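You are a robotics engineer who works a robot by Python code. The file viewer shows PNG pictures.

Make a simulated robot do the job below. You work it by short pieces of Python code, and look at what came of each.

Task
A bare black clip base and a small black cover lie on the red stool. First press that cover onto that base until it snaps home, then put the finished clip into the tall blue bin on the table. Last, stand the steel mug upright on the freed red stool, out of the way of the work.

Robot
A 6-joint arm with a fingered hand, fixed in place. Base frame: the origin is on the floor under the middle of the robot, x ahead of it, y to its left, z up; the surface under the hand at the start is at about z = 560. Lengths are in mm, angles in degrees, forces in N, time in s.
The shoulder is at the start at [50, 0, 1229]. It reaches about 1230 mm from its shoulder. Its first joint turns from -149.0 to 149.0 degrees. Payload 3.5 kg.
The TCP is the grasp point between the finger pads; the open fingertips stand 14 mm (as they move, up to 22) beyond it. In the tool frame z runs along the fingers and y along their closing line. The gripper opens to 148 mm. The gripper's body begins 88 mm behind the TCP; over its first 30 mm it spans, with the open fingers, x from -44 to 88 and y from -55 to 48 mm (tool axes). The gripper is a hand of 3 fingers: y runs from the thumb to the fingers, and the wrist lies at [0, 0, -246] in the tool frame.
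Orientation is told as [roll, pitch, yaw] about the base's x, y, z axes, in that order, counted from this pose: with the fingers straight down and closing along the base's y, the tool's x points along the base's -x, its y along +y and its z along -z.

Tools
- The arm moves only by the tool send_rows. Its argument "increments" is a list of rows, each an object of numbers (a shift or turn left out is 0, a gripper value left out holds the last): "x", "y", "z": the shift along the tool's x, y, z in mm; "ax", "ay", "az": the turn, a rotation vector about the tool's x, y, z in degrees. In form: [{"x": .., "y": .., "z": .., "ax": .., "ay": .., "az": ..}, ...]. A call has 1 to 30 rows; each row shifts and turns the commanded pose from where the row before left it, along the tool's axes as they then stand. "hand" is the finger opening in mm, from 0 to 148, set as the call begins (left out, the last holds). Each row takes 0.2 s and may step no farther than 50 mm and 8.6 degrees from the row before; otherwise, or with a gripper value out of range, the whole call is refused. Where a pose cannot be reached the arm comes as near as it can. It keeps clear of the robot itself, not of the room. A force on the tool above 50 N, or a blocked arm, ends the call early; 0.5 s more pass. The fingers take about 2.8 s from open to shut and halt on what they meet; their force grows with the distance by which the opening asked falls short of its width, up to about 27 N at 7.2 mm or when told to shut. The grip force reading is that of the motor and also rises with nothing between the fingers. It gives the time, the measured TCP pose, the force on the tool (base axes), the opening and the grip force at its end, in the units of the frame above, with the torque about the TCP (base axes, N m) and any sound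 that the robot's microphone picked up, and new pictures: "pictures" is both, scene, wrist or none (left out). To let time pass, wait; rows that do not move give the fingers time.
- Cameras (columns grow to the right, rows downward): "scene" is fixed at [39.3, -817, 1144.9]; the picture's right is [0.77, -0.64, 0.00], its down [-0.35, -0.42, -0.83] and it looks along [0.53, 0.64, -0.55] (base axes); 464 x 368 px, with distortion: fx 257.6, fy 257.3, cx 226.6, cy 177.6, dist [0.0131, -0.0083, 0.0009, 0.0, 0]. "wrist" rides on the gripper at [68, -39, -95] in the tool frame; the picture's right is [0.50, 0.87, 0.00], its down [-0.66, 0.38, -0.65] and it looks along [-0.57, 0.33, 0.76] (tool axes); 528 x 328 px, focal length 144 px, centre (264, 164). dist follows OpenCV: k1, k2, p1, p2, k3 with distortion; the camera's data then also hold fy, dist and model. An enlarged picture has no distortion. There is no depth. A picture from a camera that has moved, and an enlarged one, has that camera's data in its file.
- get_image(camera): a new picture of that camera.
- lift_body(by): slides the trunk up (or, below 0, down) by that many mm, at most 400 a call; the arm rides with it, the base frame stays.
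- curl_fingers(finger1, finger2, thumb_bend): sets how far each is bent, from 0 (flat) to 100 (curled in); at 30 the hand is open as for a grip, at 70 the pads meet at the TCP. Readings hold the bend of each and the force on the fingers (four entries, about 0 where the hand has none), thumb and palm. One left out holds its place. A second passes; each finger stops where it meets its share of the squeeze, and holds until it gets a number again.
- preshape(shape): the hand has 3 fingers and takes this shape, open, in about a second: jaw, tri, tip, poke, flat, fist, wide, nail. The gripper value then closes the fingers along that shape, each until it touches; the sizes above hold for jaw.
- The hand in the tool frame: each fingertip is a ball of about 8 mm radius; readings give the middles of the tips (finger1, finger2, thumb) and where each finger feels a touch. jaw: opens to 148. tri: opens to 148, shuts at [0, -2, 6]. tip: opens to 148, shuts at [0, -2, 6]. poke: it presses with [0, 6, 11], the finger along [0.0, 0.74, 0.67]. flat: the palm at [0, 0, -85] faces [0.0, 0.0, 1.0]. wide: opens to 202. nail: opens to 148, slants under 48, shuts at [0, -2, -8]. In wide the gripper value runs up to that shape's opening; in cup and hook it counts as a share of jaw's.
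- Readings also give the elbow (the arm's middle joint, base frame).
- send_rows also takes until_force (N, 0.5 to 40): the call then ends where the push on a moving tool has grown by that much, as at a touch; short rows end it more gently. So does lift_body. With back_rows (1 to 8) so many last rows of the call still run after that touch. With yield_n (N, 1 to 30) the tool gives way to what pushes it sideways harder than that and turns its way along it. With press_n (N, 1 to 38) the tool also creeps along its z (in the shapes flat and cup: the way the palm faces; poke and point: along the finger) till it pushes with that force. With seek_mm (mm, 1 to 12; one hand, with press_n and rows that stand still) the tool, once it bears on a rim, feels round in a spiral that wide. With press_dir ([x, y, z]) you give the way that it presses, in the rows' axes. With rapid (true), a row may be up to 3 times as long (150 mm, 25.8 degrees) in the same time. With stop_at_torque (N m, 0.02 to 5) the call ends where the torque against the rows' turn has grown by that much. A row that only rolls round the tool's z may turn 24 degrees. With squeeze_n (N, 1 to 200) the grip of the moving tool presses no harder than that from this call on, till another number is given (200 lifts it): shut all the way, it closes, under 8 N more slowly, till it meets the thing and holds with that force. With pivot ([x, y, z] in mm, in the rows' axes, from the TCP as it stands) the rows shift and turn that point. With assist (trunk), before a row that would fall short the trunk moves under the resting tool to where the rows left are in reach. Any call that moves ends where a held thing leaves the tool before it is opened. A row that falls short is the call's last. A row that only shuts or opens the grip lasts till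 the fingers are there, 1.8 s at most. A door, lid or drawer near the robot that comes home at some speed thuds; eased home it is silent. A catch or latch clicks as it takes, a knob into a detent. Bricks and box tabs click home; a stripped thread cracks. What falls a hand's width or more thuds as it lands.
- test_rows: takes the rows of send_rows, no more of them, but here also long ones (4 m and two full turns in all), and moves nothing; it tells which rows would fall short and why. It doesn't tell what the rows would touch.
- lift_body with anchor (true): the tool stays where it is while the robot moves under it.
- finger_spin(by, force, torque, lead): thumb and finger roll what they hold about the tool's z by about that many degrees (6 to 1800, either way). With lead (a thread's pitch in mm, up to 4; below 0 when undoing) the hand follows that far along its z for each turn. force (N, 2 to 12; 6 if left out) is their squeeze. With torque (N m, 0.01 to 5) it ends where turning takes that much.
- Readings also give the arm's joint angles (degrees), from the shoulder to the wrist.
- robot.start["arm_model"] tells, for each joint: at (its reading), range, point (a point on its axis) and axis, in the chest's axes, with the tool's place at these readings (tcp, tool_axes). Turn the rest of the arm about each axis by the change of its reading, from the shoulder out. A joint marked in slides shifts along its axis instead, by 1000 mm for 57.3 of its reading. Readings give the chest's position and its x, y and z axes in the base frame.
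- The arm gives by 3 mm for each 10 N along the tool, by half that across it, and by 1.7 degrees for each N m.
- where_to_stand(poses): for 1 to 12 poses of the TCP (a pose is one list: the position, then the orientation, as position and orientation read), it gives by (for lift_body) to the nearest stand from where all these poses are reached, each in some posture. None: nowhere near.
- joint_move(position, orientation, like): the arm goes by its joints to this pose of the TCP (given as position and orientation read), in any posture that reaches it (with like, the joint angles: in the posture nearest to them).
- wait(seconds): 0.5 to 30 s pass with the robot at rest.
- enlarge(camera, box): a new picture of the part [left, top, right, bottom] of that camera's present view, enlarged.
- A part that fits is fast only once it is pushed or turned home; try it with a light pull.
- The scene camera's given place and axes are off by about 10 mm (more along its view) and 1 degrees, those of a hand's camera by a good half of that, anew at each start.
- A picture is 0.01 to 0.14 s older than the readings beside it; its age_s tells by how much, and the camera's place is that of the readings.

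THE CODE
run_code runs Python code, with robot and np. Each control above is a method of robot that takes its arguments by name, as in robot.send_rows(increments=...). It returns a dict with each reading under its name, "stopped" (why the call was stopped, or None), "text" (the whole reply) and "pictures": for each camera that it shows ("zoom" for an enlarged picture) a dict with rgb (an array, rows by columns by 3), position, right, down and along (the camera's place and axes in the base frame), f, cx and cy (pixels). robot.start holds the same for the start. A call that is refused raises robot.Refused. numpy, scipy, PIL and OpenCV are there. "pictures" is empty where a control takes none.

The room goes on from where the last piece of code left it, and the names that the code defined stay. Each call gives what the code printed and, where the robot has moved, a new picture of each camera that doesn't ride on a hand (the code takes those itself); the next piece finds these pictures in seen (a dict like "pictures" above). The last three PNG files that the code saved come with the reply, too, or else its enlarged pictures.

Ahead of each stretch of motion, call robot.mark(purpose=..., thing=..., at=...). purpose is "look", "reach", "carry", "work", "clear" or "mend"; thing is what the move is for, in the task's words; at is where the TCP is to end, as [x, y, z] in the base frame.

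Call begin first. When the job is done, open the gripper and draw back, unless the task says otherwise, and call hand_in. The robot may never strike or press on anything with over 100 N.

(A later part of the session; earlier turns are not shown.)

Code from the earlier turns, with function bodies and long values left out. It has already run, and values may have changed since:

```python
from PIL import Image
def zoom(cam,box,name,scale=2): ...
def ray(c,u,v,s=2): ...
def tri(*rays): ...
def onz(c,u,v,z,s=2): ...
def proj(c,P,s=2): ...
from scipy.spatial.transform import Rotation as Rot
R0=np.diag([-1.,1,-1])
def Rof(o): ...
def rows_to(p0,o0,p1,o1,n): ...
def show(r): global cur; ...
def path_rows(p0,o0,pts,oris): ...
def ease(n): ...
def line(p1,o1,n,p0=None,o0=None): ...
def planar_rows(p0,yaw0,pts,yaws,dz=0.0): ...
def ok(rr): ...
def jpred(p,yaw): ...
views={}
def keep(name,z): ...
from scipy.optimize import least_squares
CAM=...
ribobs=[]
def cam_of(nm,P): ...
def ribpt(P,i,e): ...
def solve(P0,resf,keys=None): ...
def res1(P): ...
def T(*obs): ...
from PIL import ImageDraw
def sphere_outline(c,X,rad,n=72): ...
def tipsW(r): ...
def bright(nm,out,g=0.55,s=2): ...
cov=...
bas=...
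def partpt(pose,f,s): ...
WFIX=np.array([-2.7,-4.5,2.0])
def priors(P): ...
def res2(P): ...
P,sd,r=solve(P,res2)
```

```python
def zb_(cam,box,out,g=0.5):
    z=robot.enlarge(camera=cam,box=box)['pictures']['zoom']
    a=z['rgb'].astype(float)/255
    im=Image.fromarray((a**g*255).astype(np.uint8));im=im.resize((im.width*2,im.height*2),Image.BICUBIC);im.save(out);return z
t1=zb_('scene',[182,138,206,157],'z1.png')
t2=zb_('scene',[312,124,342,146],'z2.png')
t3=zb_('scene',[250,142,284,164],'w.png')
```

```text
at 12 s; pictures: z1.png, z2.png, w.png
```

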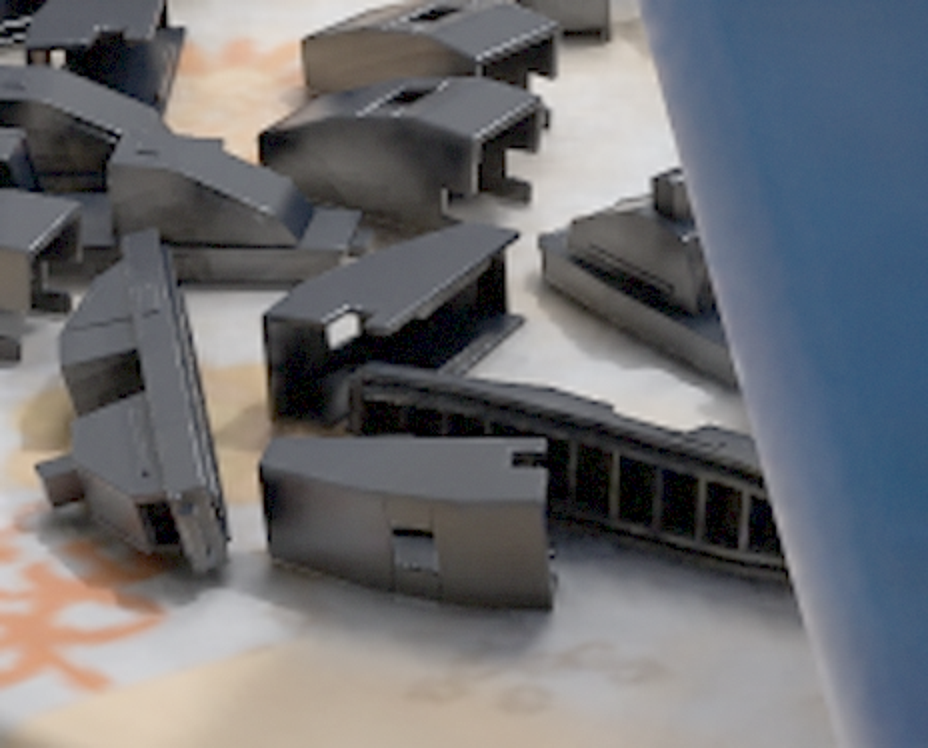

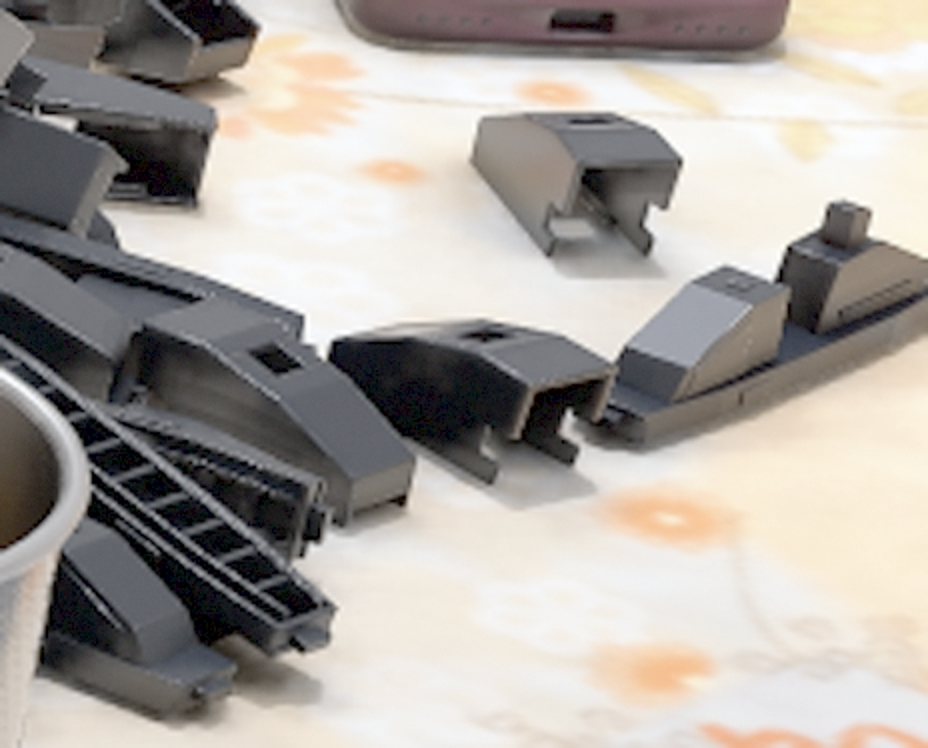

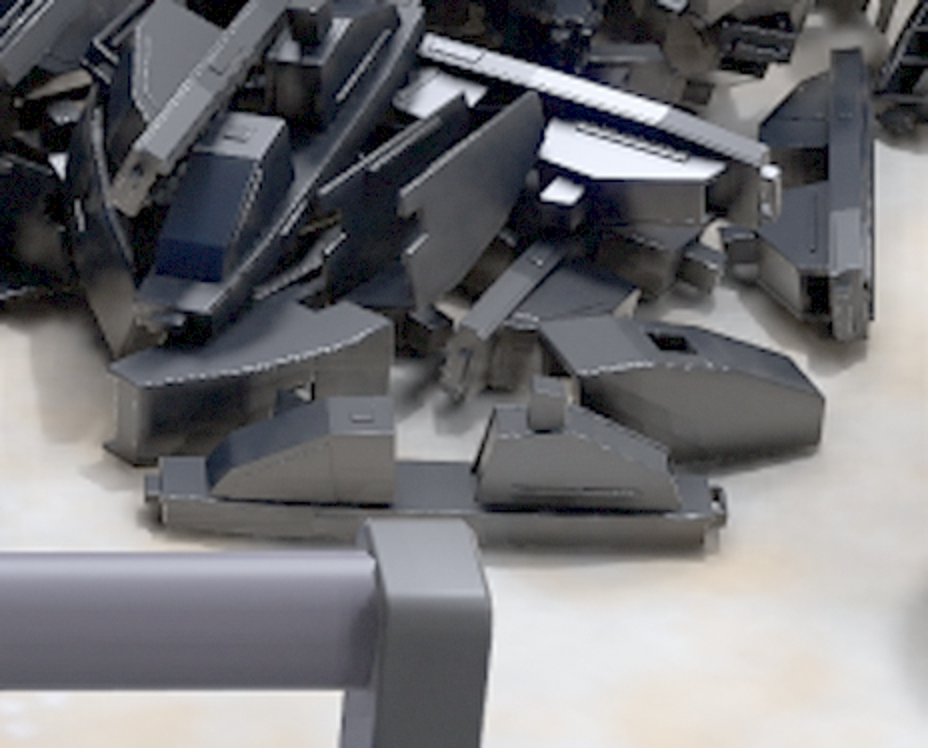

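```python
def inpart(X,pose):
    h=np.radians(pose[2]);d=np.array(X)-np.array([pose[0],pose[1],P['stool'][2]])
    return np.array([d[0]*np.cos(h)+d[1]*np.sin(h),-d[0]*np.sin(h)+d[1]*np.cos(h),d[2]])
def crop(nm,box,out,g=0.5,k=5,marks=None):
    a=views[nm][0]['rgb'].astype(float)/255
    im=Image.fromarray((a**g*255).astype(np.uint8))
    im=im.resize(((box[2]-box[0])*k//2,(box[3]-box[1])*k//2),Image.BICUBIC,box=[b/2 for b in box])
    d=ImageDraw.Draw(im)
    for m in marks or []:
        q=[((u+0.5-box[0])*k/2,(v+0.5-box[1])*k/2) for u,v in m]
        if len(q)==1: d.ellipse([q[0][0]-2,q[0][1]-2,q[0][0]+2,q[0][1]+2],outline=(0,255,0))
        else: d.line(q,fill=(0,255,0))
    im.save(out)
z0=P['stool'][2]
for nm,box,out in (('sc_cover',[290,170,690,580],'z1.png'),('C_cover',[350,150,760,570],'z2.png')):
    c=cam_of(nm,P)
    m=[[proj(c,partpt(P['cover'],[u,w,z0+2],-1))] for u,w in ((-18,9.6),(-8,9.2),(8,8.6),(26.7,8))]
    crop(nm,box,out,marks=m)
c=cam_of('sc_base',P)
crop('sc_base',[230,170,680,640],'w.png',k=4,marks=[[proj(c,partpt(P['base'],[u,w,z0+2],s))] for u,w in ((-63.6,6.7),(29,6.9)) for s in (-1,1)])
```

```text
at 12 s; pictures: z1.png, z2.png, w.png
```

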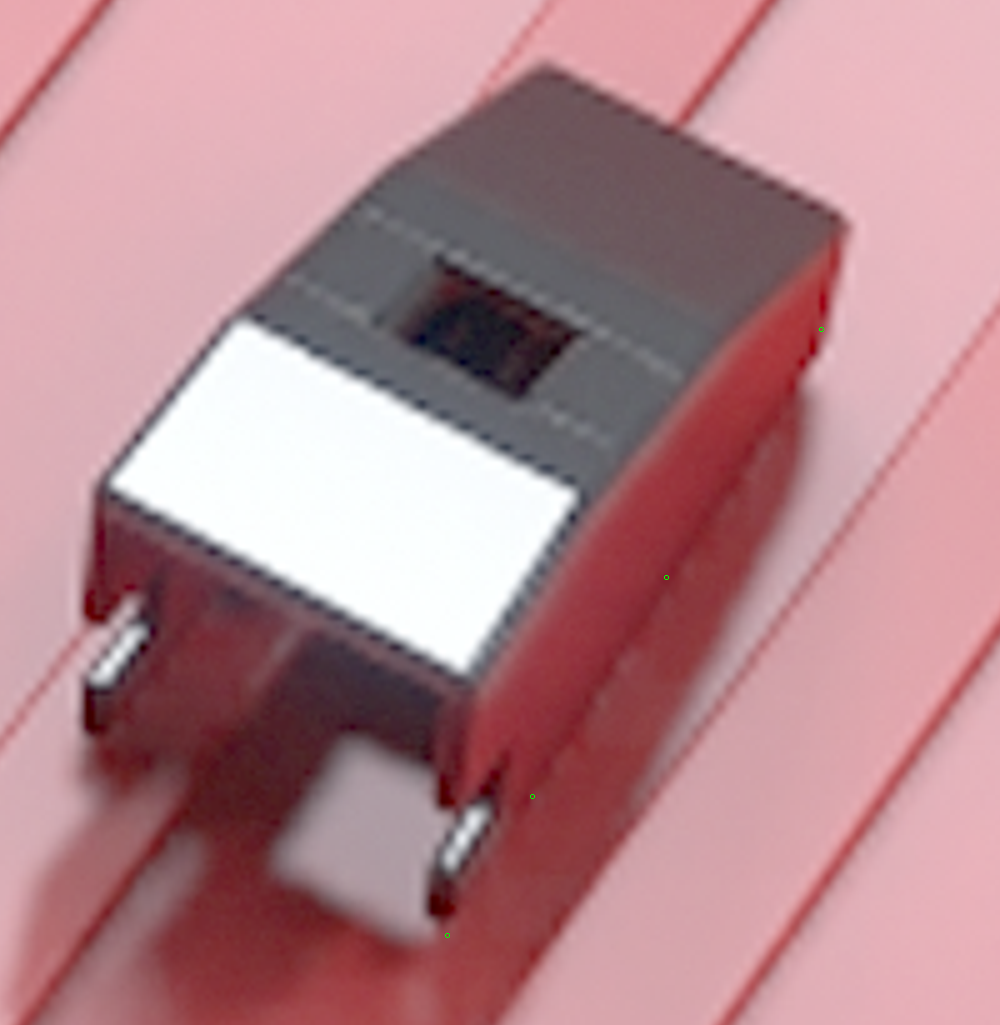

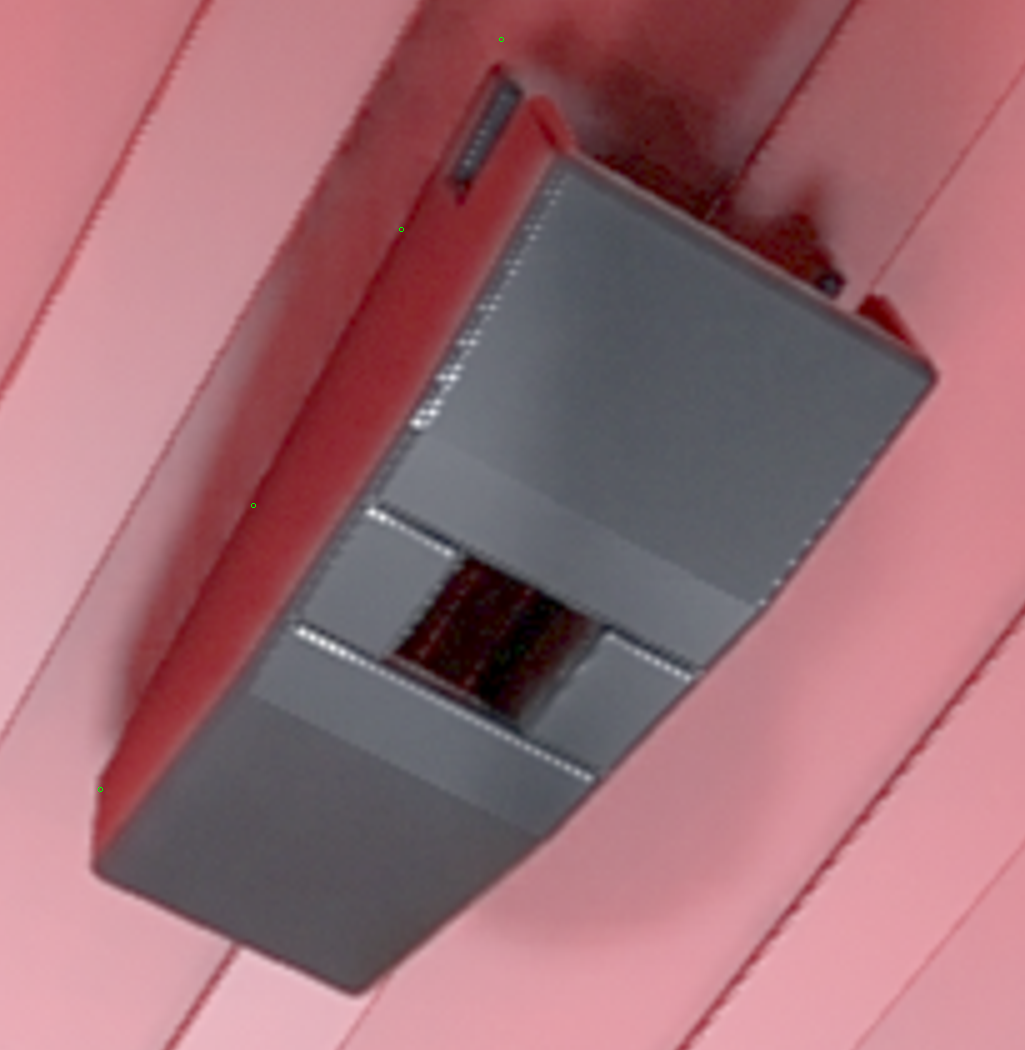

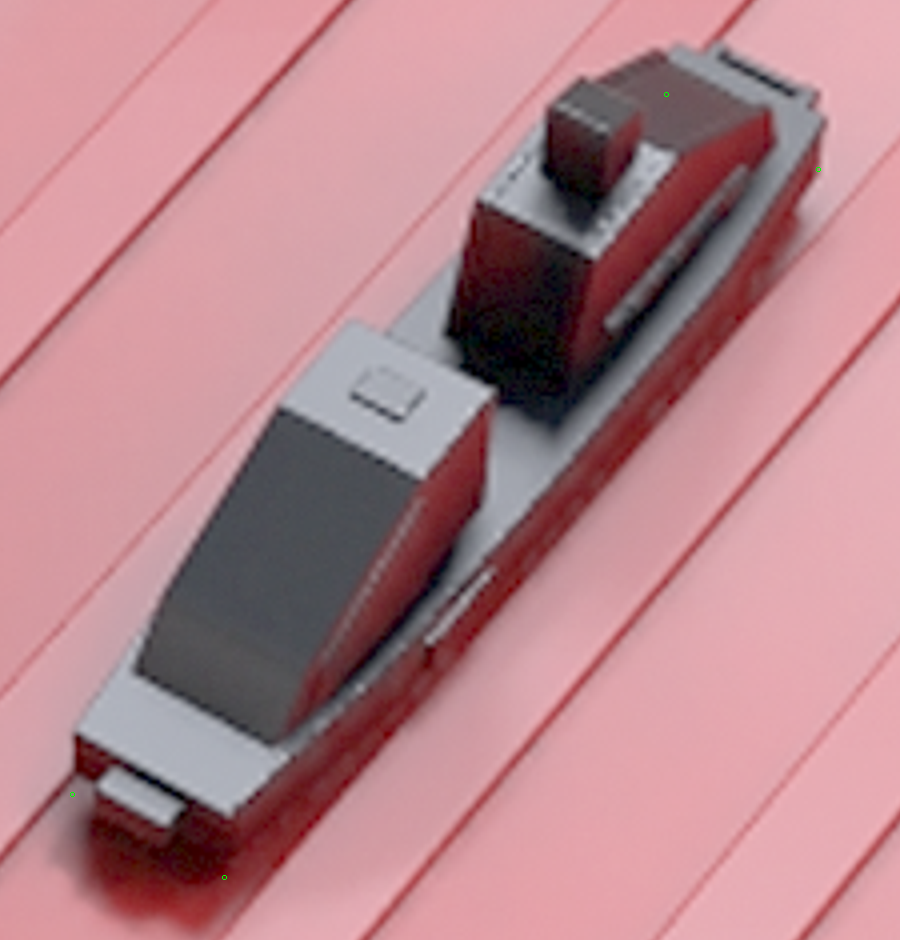

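```python
d=Rof([0,0,12]).T@np.array([-3.0,11.3,0])
rr=[dict(x=float(d[0]/2),y=float(d[1]/2)),dict(x=float(d[0]/2),y=float(d[1]/2)),dict(z=10.0)]
print(robot.test_rows(increments=rr)['text'])
robot.mark(purpose='reach',thing='small black cover',at=[628.4,-465.8,415])
show(robot.send_rows(increments=rr,hand=58))
keep('D_cover',zoom('wrist',[205,85,325,195],'z1.png'));CAM['D_cover']=('w','D')
```

```text
would fall short: row 3 (row 3: the arm can't take that pose from this posture; short by 10.0 mm and 0.0 degrees; no clear posture reaches the last pose from here; with assist the robot looks for a place from which the rows are in reach)
fingertips at the last pose, as now bent (base frame): [[588.0, -452.0, 443.0], [661.0, -437.0, 443.0], [638.0, -507.0, 443.0]]
t: 12.5
position: [627.9, -464.4, 458.3]
orientation: [0.1, -0.2, 12.0]
force: [-0.3, -0.3, -0.3]
wrist_torque: [0.04, 0.0, 0.0]
finger_gap: 53.7
grip_force: 0.1
shape: jaw
bend: [57.0, 57.0, 55.0]
finger forces: [0.1, 0.1, 0.0, 0.0, 0.0, 0.0]
fingertips: [[28.4, 15.6, 5.3], [-29.6, 15.0, 4.6], [0.5, -34.9, 6.1]]
joint angles: [38.8, 0.0, 7.5, 9.8, 0.2, -90.0, -140.8]
elbow: [550.3, -402.7, 703.1]
out of reach, approached as far as the arm can: row 3 (row 3: the arm can't take that pose from this posture; short by 10.0 mm and 0.0 degrees)
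joints allow a turn about the tool's z of: [310.0, -30.0]
trunk travel left (down, up): [-219.0, 751.0]
chest position: [0.6, 0.2, 704.6]
chest axes: [[1.0, 0.0, 0.0], [0.0, 1.0, 0.0], [0.0, 0.0, 1.0]]
at 13 s; pictures: scene, z1.png
```

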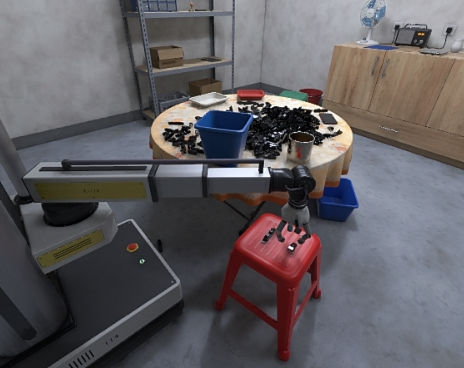

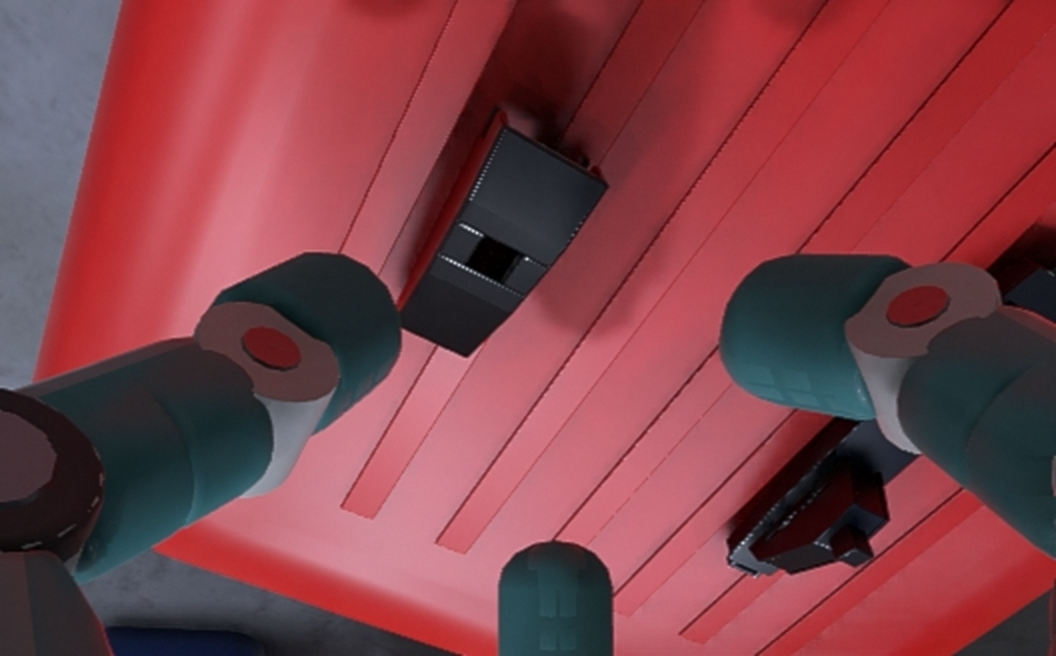

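```python
def cam_tool(nm):
    z,st=views[nm];c=cam_of(nm,{'w':P['w'],'s':P['s']});Rt=Rof(st['orientation']);t=np.array(st['position'])
    return dict(position=Rt.T@(c['position']-t),right=Rt.T@c['right'],down=Rt.T@c['down'],along=Rt.T@c['along'],f=c['f'],cx=c['cx'],cy=c['cy'])
def mp(pre,f,s):
    F=P[pre+f];return np.array([F[0],s*F[1],F[2]])
def pnp(nm,pre,obs,x0,tiltsd=0.3,tilt0=(0,0)):
    # part pose in the hand's upright frame (x along part, y left, z up; origin TCP)
    c=cam_tool(nm)
    def res(x):
        R=Rot.from_euler('xyz',x[3:],degrees=True).as_matrix()
        r=[(np.array(proj(c,R0@(R@mp(pre,f,s)+x[:3])))-p)/1.5 for f,s,p in obs]
        return np.concatenate(r+[(x[3:5]-tilt0)/tiltsd])
    r=least_squares(res,np.array(x0,float))
    return r.x,np.sqrt(np.diag(np.linalg.inv(r.jac.T@r.jac))),np.sqrt(np.mean(r.fun**2))
print(pnp('D_cover','c_',[('N',-1,(504,124)),('N',1,(608,185)),('F',-1,(401,325)),('F',1,(468,357)),('K1',-1,(471,200)),('H1',-1,(484,236)),('H1',1,(522,255)),('H2',-1,(466,266)),('H2',1,(503,285))],[0,-10,-60,0,0,0]))
print(robot.get_image(camera='wrist')['text'])
```

```text
(array([ -0.21, -11.17, -63.78,   0.15,  -0.1 ,   1.11]), array([0.45, 0.24, 0.89, 0.29, 0.28, 0.3 ]), np.float64(0.9713918446834023))
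taken
at 13 s; pictures: none, as the robot has not moved
```

```python
show(robot.lift_body(by=-44,until_force=4))
keep('E_cover',zoom('wrist',[205,105,325,200],'z1.png'));CAM['E_cover']=('w','E');bright('E_cover','z1.png',0.6)
zb_('scene',[268,222,318,262],'z2.png',0.7);
```

```text
t: 16.2
position: [628.0, -463.1, 416.4]
orientation: [0.1, -0.2, 12.0]
force: [0.6, 0.7, 5.4]
wrist_torque: [0.05, 0.04, 0.03]
finger_gap: 58.1
grip_force: 0.0
shape: jaw
bend: [55.0, 54.0, 54.0]
finger forces: [2.5, 1.8, 0.0, 0.0, 1.1, 0.0]
fingertips: [[32.4, 18.0, 6.2], [-32.0, 17.6, 5.8], [-0.3, -37.5, 6.5]]
touch: [[32.2, 16.5, 15.7], [-32.4, 18.2, 14.8], [0.8, -41.3, 15.1]]
joint angles: [38.8, 0.0, 7.6, 9.8, 0.2, -90.1, -140.8]
elbow: [549.3, -403.0, 661.7]
trunk travel left (down, up): [-176.0, 794.0]
chest position: [0.2, -0.2, 661.2]
chest axes: [[1.0, 0.0, 0.0003], [0.0, 1.0, -0.0002], [-0.0003, 0.0002, 1.0]]
stopped: the force on the tool changed by as much as was asked; the commanded pose is now the measured one
at 16 s; pictures: scene, z1.png, z2.png
```

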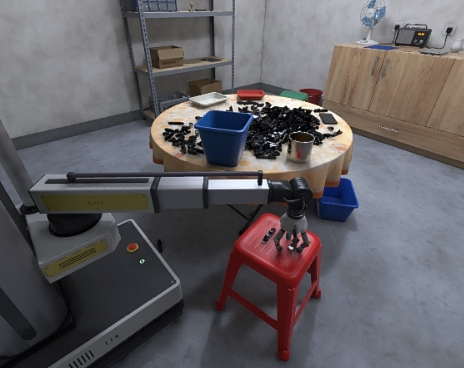

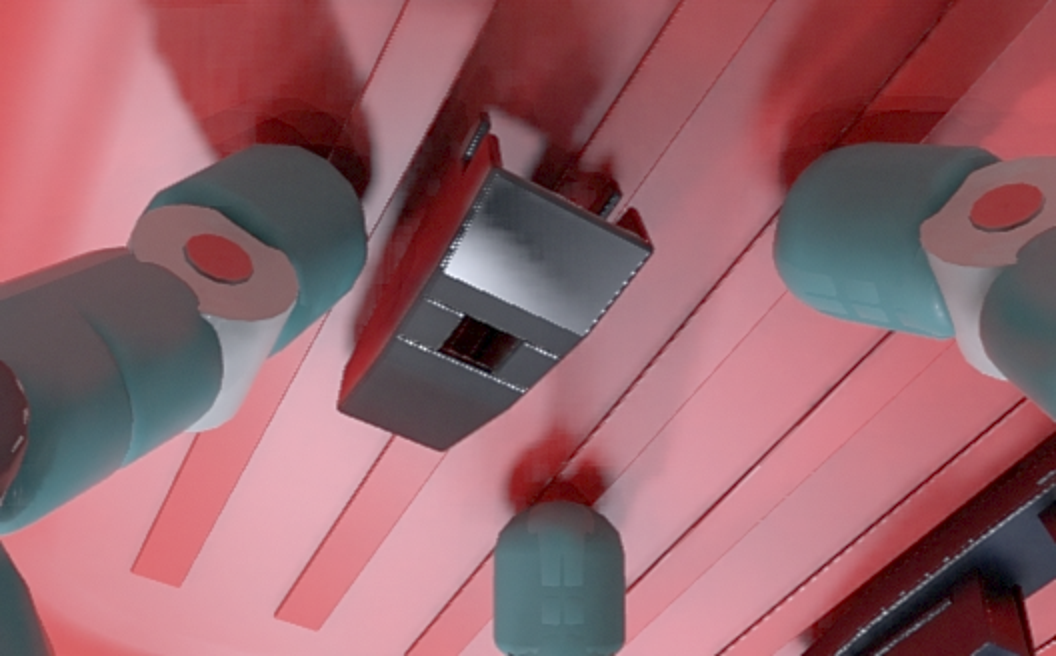

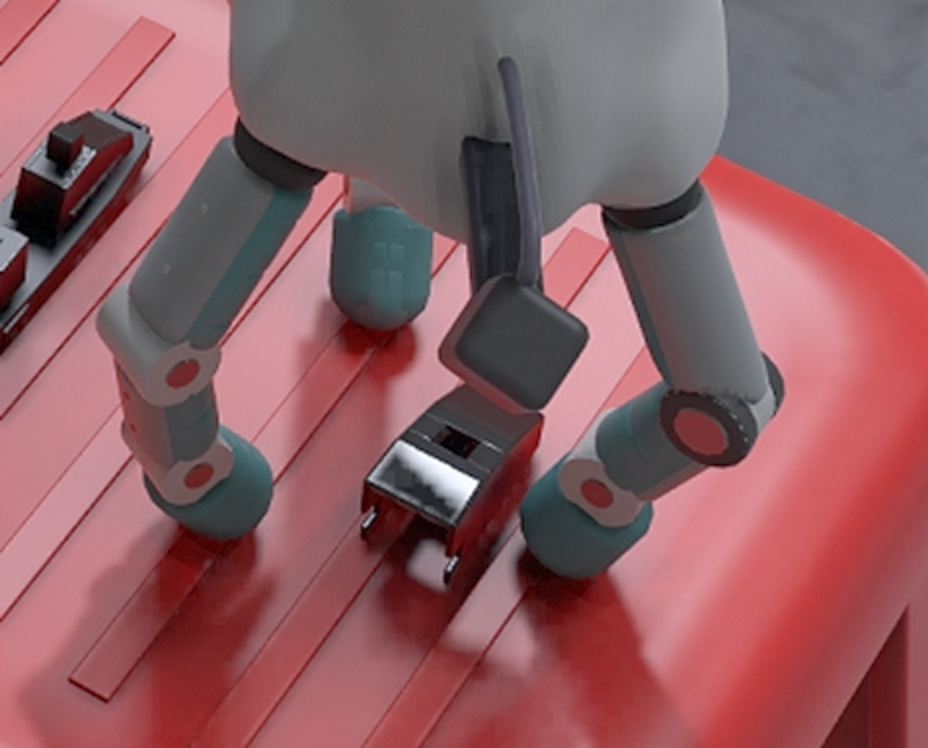

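```python
print(pnp('E_cover','c_',[('N',-1,(496,168)),('N',1,(654,249)),('F',-1,(337,408)),('F',1,(443,451)),('K1',-1,(444,270)),('K1',1,(586,336)),('H1',-1,(467,315)),('H1',1,(523,342)),('H2',-1,(438,351)),('H2',1,(493,375))],[0,-10,-20,0,0,0]))
show(robot.lift_body(by=3))
show(robot.curl_fingers(finger1=65,finger2=65,thumb_bend=56.5))
keep('F_cover',zoom('wrist',[205,105,325,200],'z1.png'));CAM['F_cover']=('w','F');bright('F_cover','z1.png',0.6)
zb_('scene',[268,222,318,262],'z2.png',0.7);
```

```text
(array([ -0.62, -11.86, -20.54,  -0.02,  -0.3 ,   0.13]), array([0.34, 0.19, 0.45, 0.26, 0.23, 0.21]), np.float64(0.7462122063611082))
t: 16.9
position: [627.7, -465.0, 418.2]
orientation: [0.1, -0.2, 12.0]
force: [0.0, 0.6, 0.5]
wrist_torque: [0.03, 0.02, -0.02]
finger_gap: 57.5
grip_force: 0.1
shape: jaw
bend: [54.0, 54.0, 54.0]
finger forces: [0.1, 0.1, 0.1, 0.1, 0.1, 0.0]
fingertips: [[33.3, 18.5, 6.8], [-31.8, 18.2, 6.3], [-0.3, -37.5, 6.5]]
joint angles: [38.8, 0.0, 7.6, 9.8, 0.2, -90.0, -140.8]
elbow: [552.3, -402.4, 665.1]
trunk travel left (down, up): [-179.0, 791.0]
chest position: [-0.1, 0.2, 664.0]
chest axes: [[1.0, 0.0, 0.0], [0.0, 1.0, 0.0], [0.0, 0.0, 1.0]]
t: 17.8
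position: [627.7, -465.0, 418.2]
orientation: [0.1, -0.2, 12.0]
force: [0.7, -0.4, 0.8]
mean force: [0.1, -0.07, 0.01]
wrist_torque: [0.0, 0.02, 0.0]
finger_gap: 30.8
grip_force: 0.0
shape: fingers
bend: [65.0, 65.0, 56.0]
finger forces: [0.0, 0.0, 0.0, 0.0, 0.0, 0.0]
fingertips: [[15.3, 8.6, 6.1], [-14.4, 8.7, 5.9], [-0.3, -34.5, 5.6]]
joint angles: [38.8, 0.0, 7.6, 9.8, 0.2, -90.0, -140.8]
elbow: [552.3, -402.4, 665.1]
trunk travel left (down, up): [-179.0, 791.0]
chest position: [-0.1, 0.2, 664.0]
chest axes: [[1.0, 0.0, 0.0], [0.0, 1.0, 0.0], [0.0, 0.0, 1.0]]
at 18 s; pictures: scene, z1.png, z2.png
```

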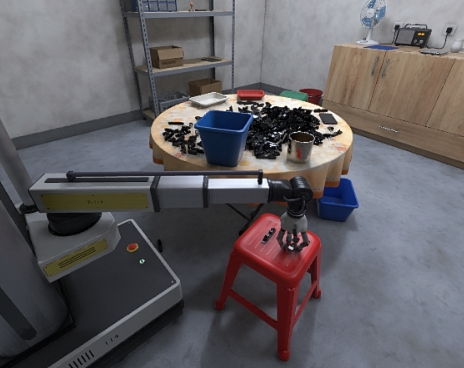

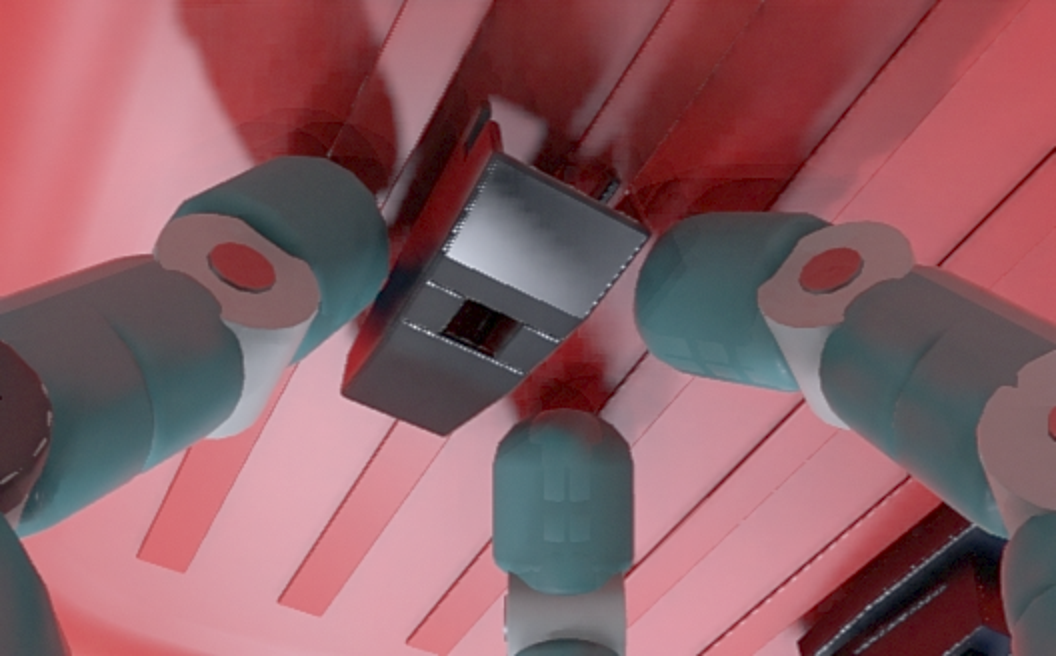

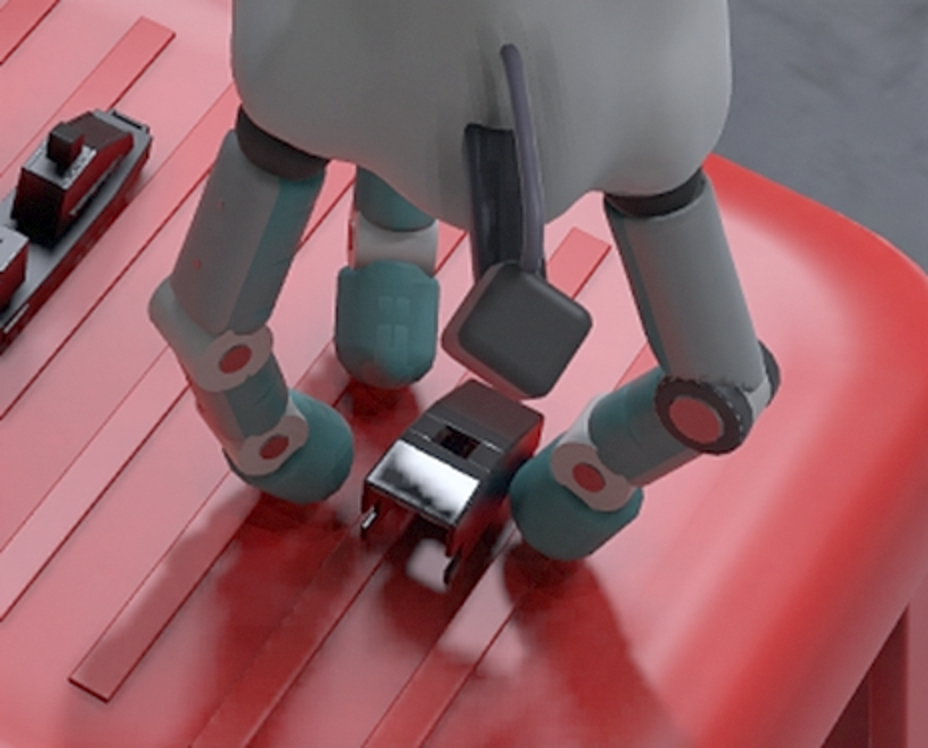

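```python
show(robot.curl_fingers(finger1=68.5,finger2=68.5,thumb_bend=65))
keep('G_cover',zoom('wrist',[235,110,305,175],'z1.png'));CAM['G_cover']=('w','G');bright('G_cover','z1.png',0.6)
zb_('scene',[278,232,308,258],'z2.png',0.7);
```

```text
t: 19.1
position: [627.7, -464.9, 418.2]
orientation: [0.1, -0.2, 12.0]
force: [0.1, -0.6, 0.7]
mean force: [0.03, -0.11, 0.8]
wrist_torque: [0.01, 0.0, 0.02]
finger_gap: 15.0
grip_force: 22.0
shape: fingers
bend: [67.0, 67.0, 64.0]
finger forces: [11.7, 10.7, 0.0, 0.0, 22.3, 0.0]
fingertips: [[10.8, 9.3, 7.0], [-11.0, 8.1, 7.3], [-0.4, -20.4, 5.6]]
touch: [[11.0, 3.5, 5.9], [-10.8, 2.8, 6.3], [0.0, -15.6, 7.5]]
joint angles: [38.8, 0.0, 7.6, 9.8, 0.2, -90.0, -140.8]
elbow: [552.3, -402.4, 665.1]
trunk travel left (down, up): [-179.0, 791.0]
chest position: [-0.1, 0.2, 664.0]
chest axes: [[1.0, 0.0, 0.0], [0.0, 1.0, 0.0], [0.0, 0.0, 1.0]]
at 19 s; pictures: scene, z1.png, z2.png
```

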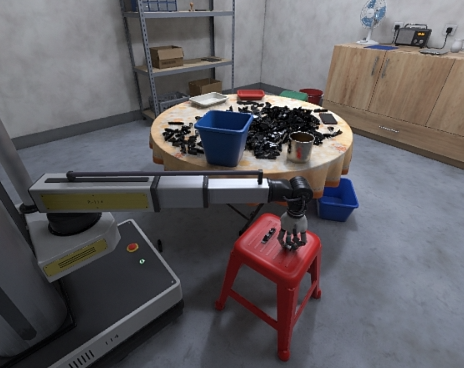

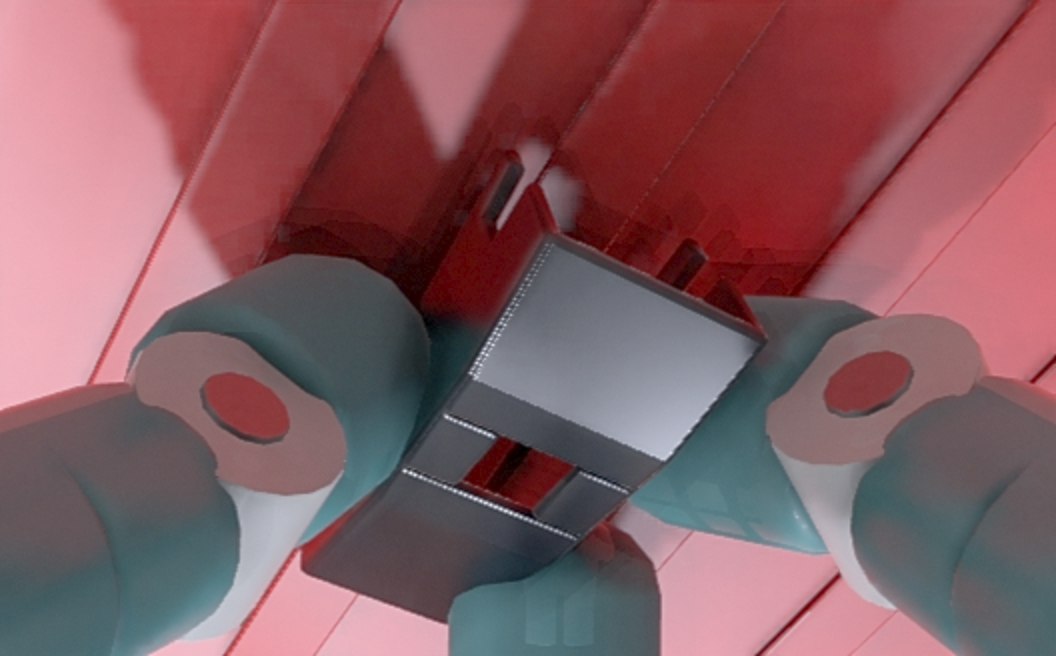

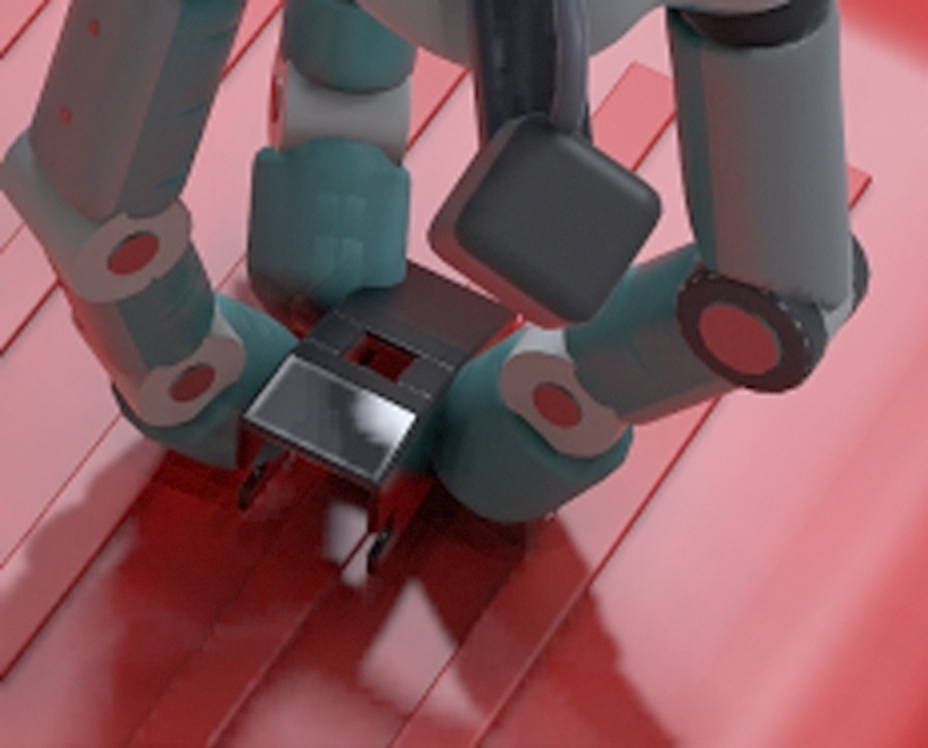

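```python
print(pnp('G_cover','c_',[('N',-1,(549,231)),('N',1,(768,339)),('F',-1,(301,571)),('K1',-1,(469,377)),('K1',1,(669,462)),('H1',-1,(501,435)),('H1',1,(579,467)),('H2',-1,(458,484)),('H2',1,(535,515))],[0,-10,-20,0,0,0],tiltsd=10))
robot.mark(purpose='carry',thing='small black cover',at=[628,-368,425])
show(robot.lift_body(by=38))
keep('H_cover',zoom('wrist',[235,115,305,180],'z1.png'));CAM['H_cover']=('w','H');bright('H_cover','z1.png',0.6)
keep('H_base',zoom('wrist',[285,120,365,195],'z2.png'));CAM['H_base']=('w','H');bright('H_base','z2.png',0.6)
zb_('scene',[258,218,308,258],'w.png',0.7);
```

```text
(array([  0.52,  -1.56, -22.7 ,  -1.  ,  -1.05,   1.43]), array([0.33, 0.26, 0.38, 0.47, 0.33, 0.2 ]), np.float64(0.6690093931002775))
t: 19.9
position: [629.4, -463.9, 456.9]
orientation: [0.1, -0.2, 12.0]
force: [0.4, 0.0, -1.1]
wrist_torque: [-0.01, -0.02, -0.02]
finger_gap: 15.0
grip_force: 22.6
shape: fingers
bend: [67.0, 67.0, 64.0]
finger forces: [11.8, 11.0, 0.0, 0.0, 22.7, 0.0]
fingertips: [[11.2, 8.1, 7.0], [-11.4, 8.7, 6.3], [-0.4, -20.4, 5.6]]
touch: [[10.4, 3.0, 6.4], [-10.8, 3.0, 5.8], [0.4, -15.7, 6.8]]
joint angles: [38.8, 0.0, 7.6, 9.8, 0.2, -90.0, -140.8]
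elbow: [551.5, -403.6, 700.2]
trunk travel left (down, up): [-217.0, 753.0]
chest position: [0.4, -1.5, 702.8]
chest axes: [[1.0, 0.0, 0.0], [0.0, 1.0, 0.0], [0.0, 0.0, 1.0]]
at 20 s; pictures: scene, z1.png, z2.png, w.png
```

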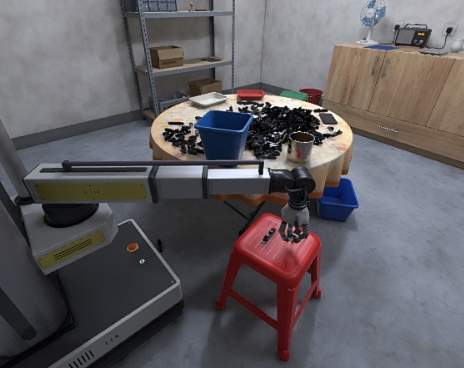

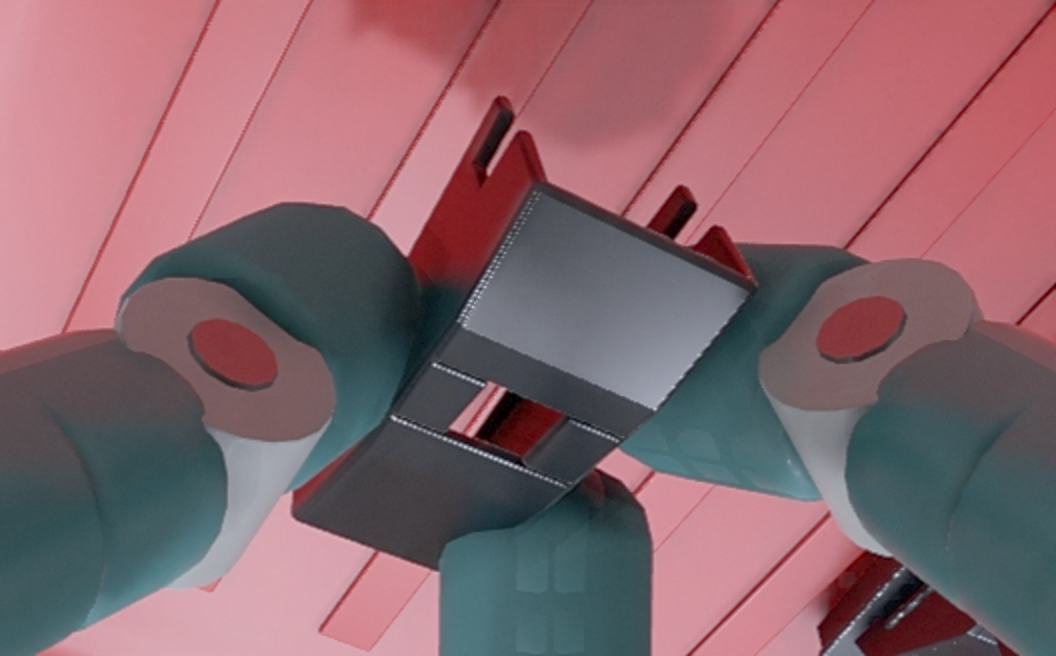

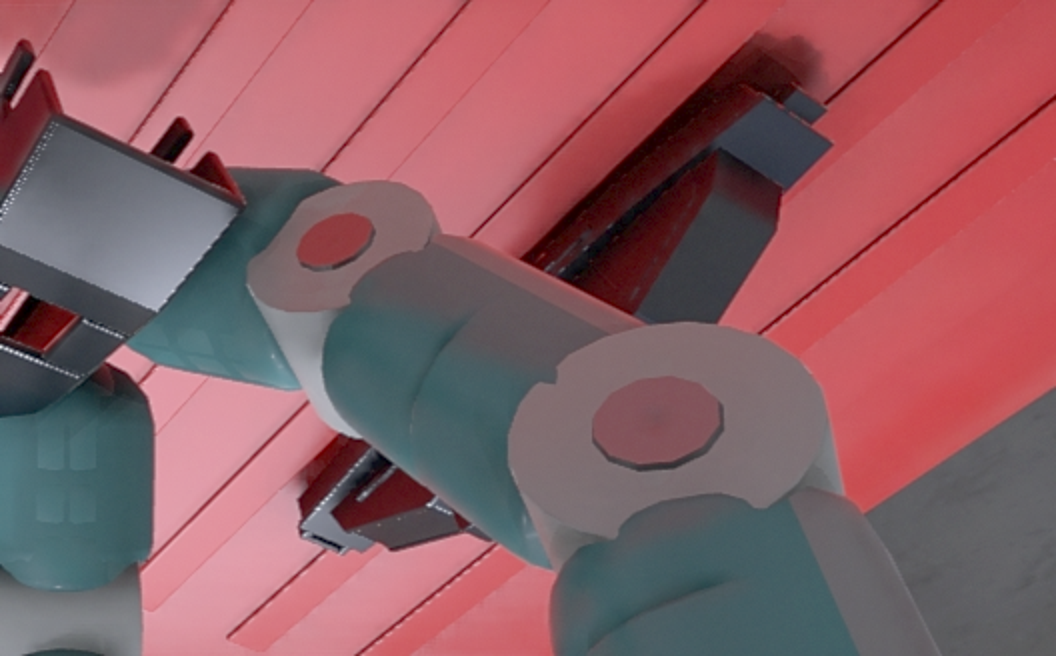

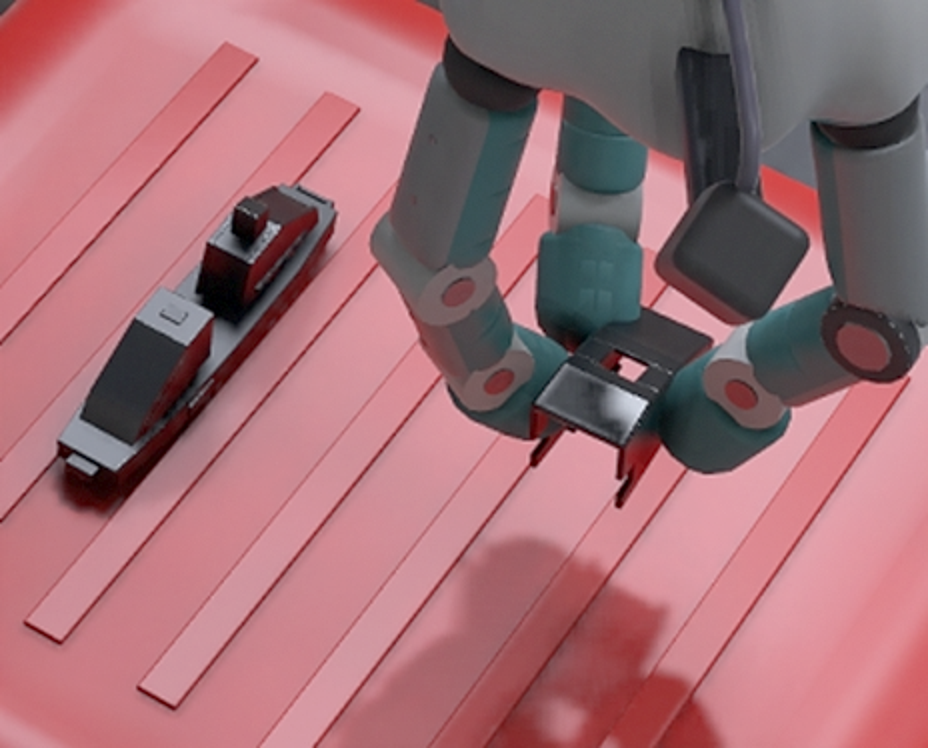

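```python
hp=pnp('H_cover','c_',[('N',-1,(539,180)),('N',1,(758,287)),('F',-1,(293,517)),('K1',-1,(459,325)),('K1',1,(659,410)),('H1',-1,(492,383)),('H1',1,(569,415)),('H2',-1,(447,430)),('H2',1,(525,462)),('PR',-1,(500,101)),('PR',1,(697,205))],[0,-10,-20,0,0,0],tiltsd=10)
print(hp)
p0=np.array([628.3,-464.4]);p1=np.array([628.8,-372.9])
fr=[0.28,0.72,1.0]
rr=planar_rows(p0,12.0,[p0+(p1-p0)*t for t in fr],[12-0.9*t for t in fr],0.0)
print(robot.test_rows(increments=rr)['text'])
```

```text
(array([ -1.65,  -3.58, -20.3 ,  -2.59,   0.06,   1.69]), array([0.19, 0.15, 0.26, 0.29, 0.24, 0.16]), np.float64(1.8477163302187702))
every row is in reach
fingertips at the last pose, as now bent (base frame): [[617.0, -367.0, 449.0], [638.0, -363.0, 450.0], [633.0, -393.0, 450.0]]
at 20 s; pictures: scene
```

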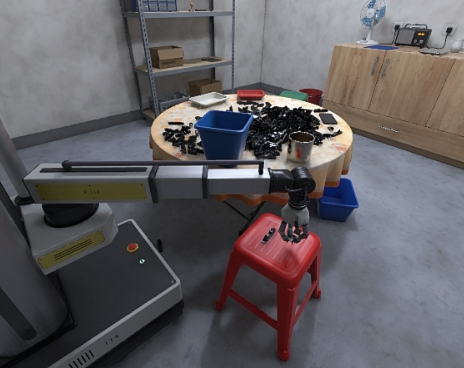

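```python
show(robot.send_rows(increments=rr))
keep('I_all',zoom('wrist',[235,65,335,165],'z1.png'));CAM['I_all']=('w','I');bright('I_all','z1.png',0.6)
keep('I_base',zoom('wrist',[250,68,330,128],'z2.png'));CAM['I_base']=('w','I');bright('I_base','z2.png',0.55)
views['Isc']=(zb_('scene',[254,214,290,250],'w.png',0.6),None);CAM['Isc']=('s',None)
```

```text
t: 21.1
position: [626.7, -376.0, 455.9]
orientation: [0.1, -0.1, 11.4]
force: [0.4, -0.2, -0.2]
wrist_torque: [-0.01, -0.02, 0.0]
finger_gap: 15.0
grip_force: 22.7
shape: fingers
bend: [67.0, 67.0, 64.0]
finger forces: [11.7, 10.9, 0.0, 0.0, 22.8, 0.0]
fingertips: [[10.7, 8.0, 6.1], [-11.4, 8.7, 6.3], [-0.4, -20.4, 5.6]]
touch: [[11.0, 3.0, 6.4], [-11.0, 3.2, 5.9], [0.5, -14.6, 6.2]]
joint angles: [33.1, 0.0, 6.1, 8.2, 0.2, -90.0, -134.4]
elbow: [543.3, -321.6, 702.7]
joints allow a turn about the tool's z of: [300.0, -30.0]
trunk travel left (down, up): [-217.0, 753.0]
chest position: [-0.1, -0.1, 700.8]
chest axes: [[1.0, 0.0, 0.0], [0.0, 1.0, 0.0], [0.0, 0.0, 1.0]]
at 21 s; pictures: scene, z1.png, z2.png, w.png
```

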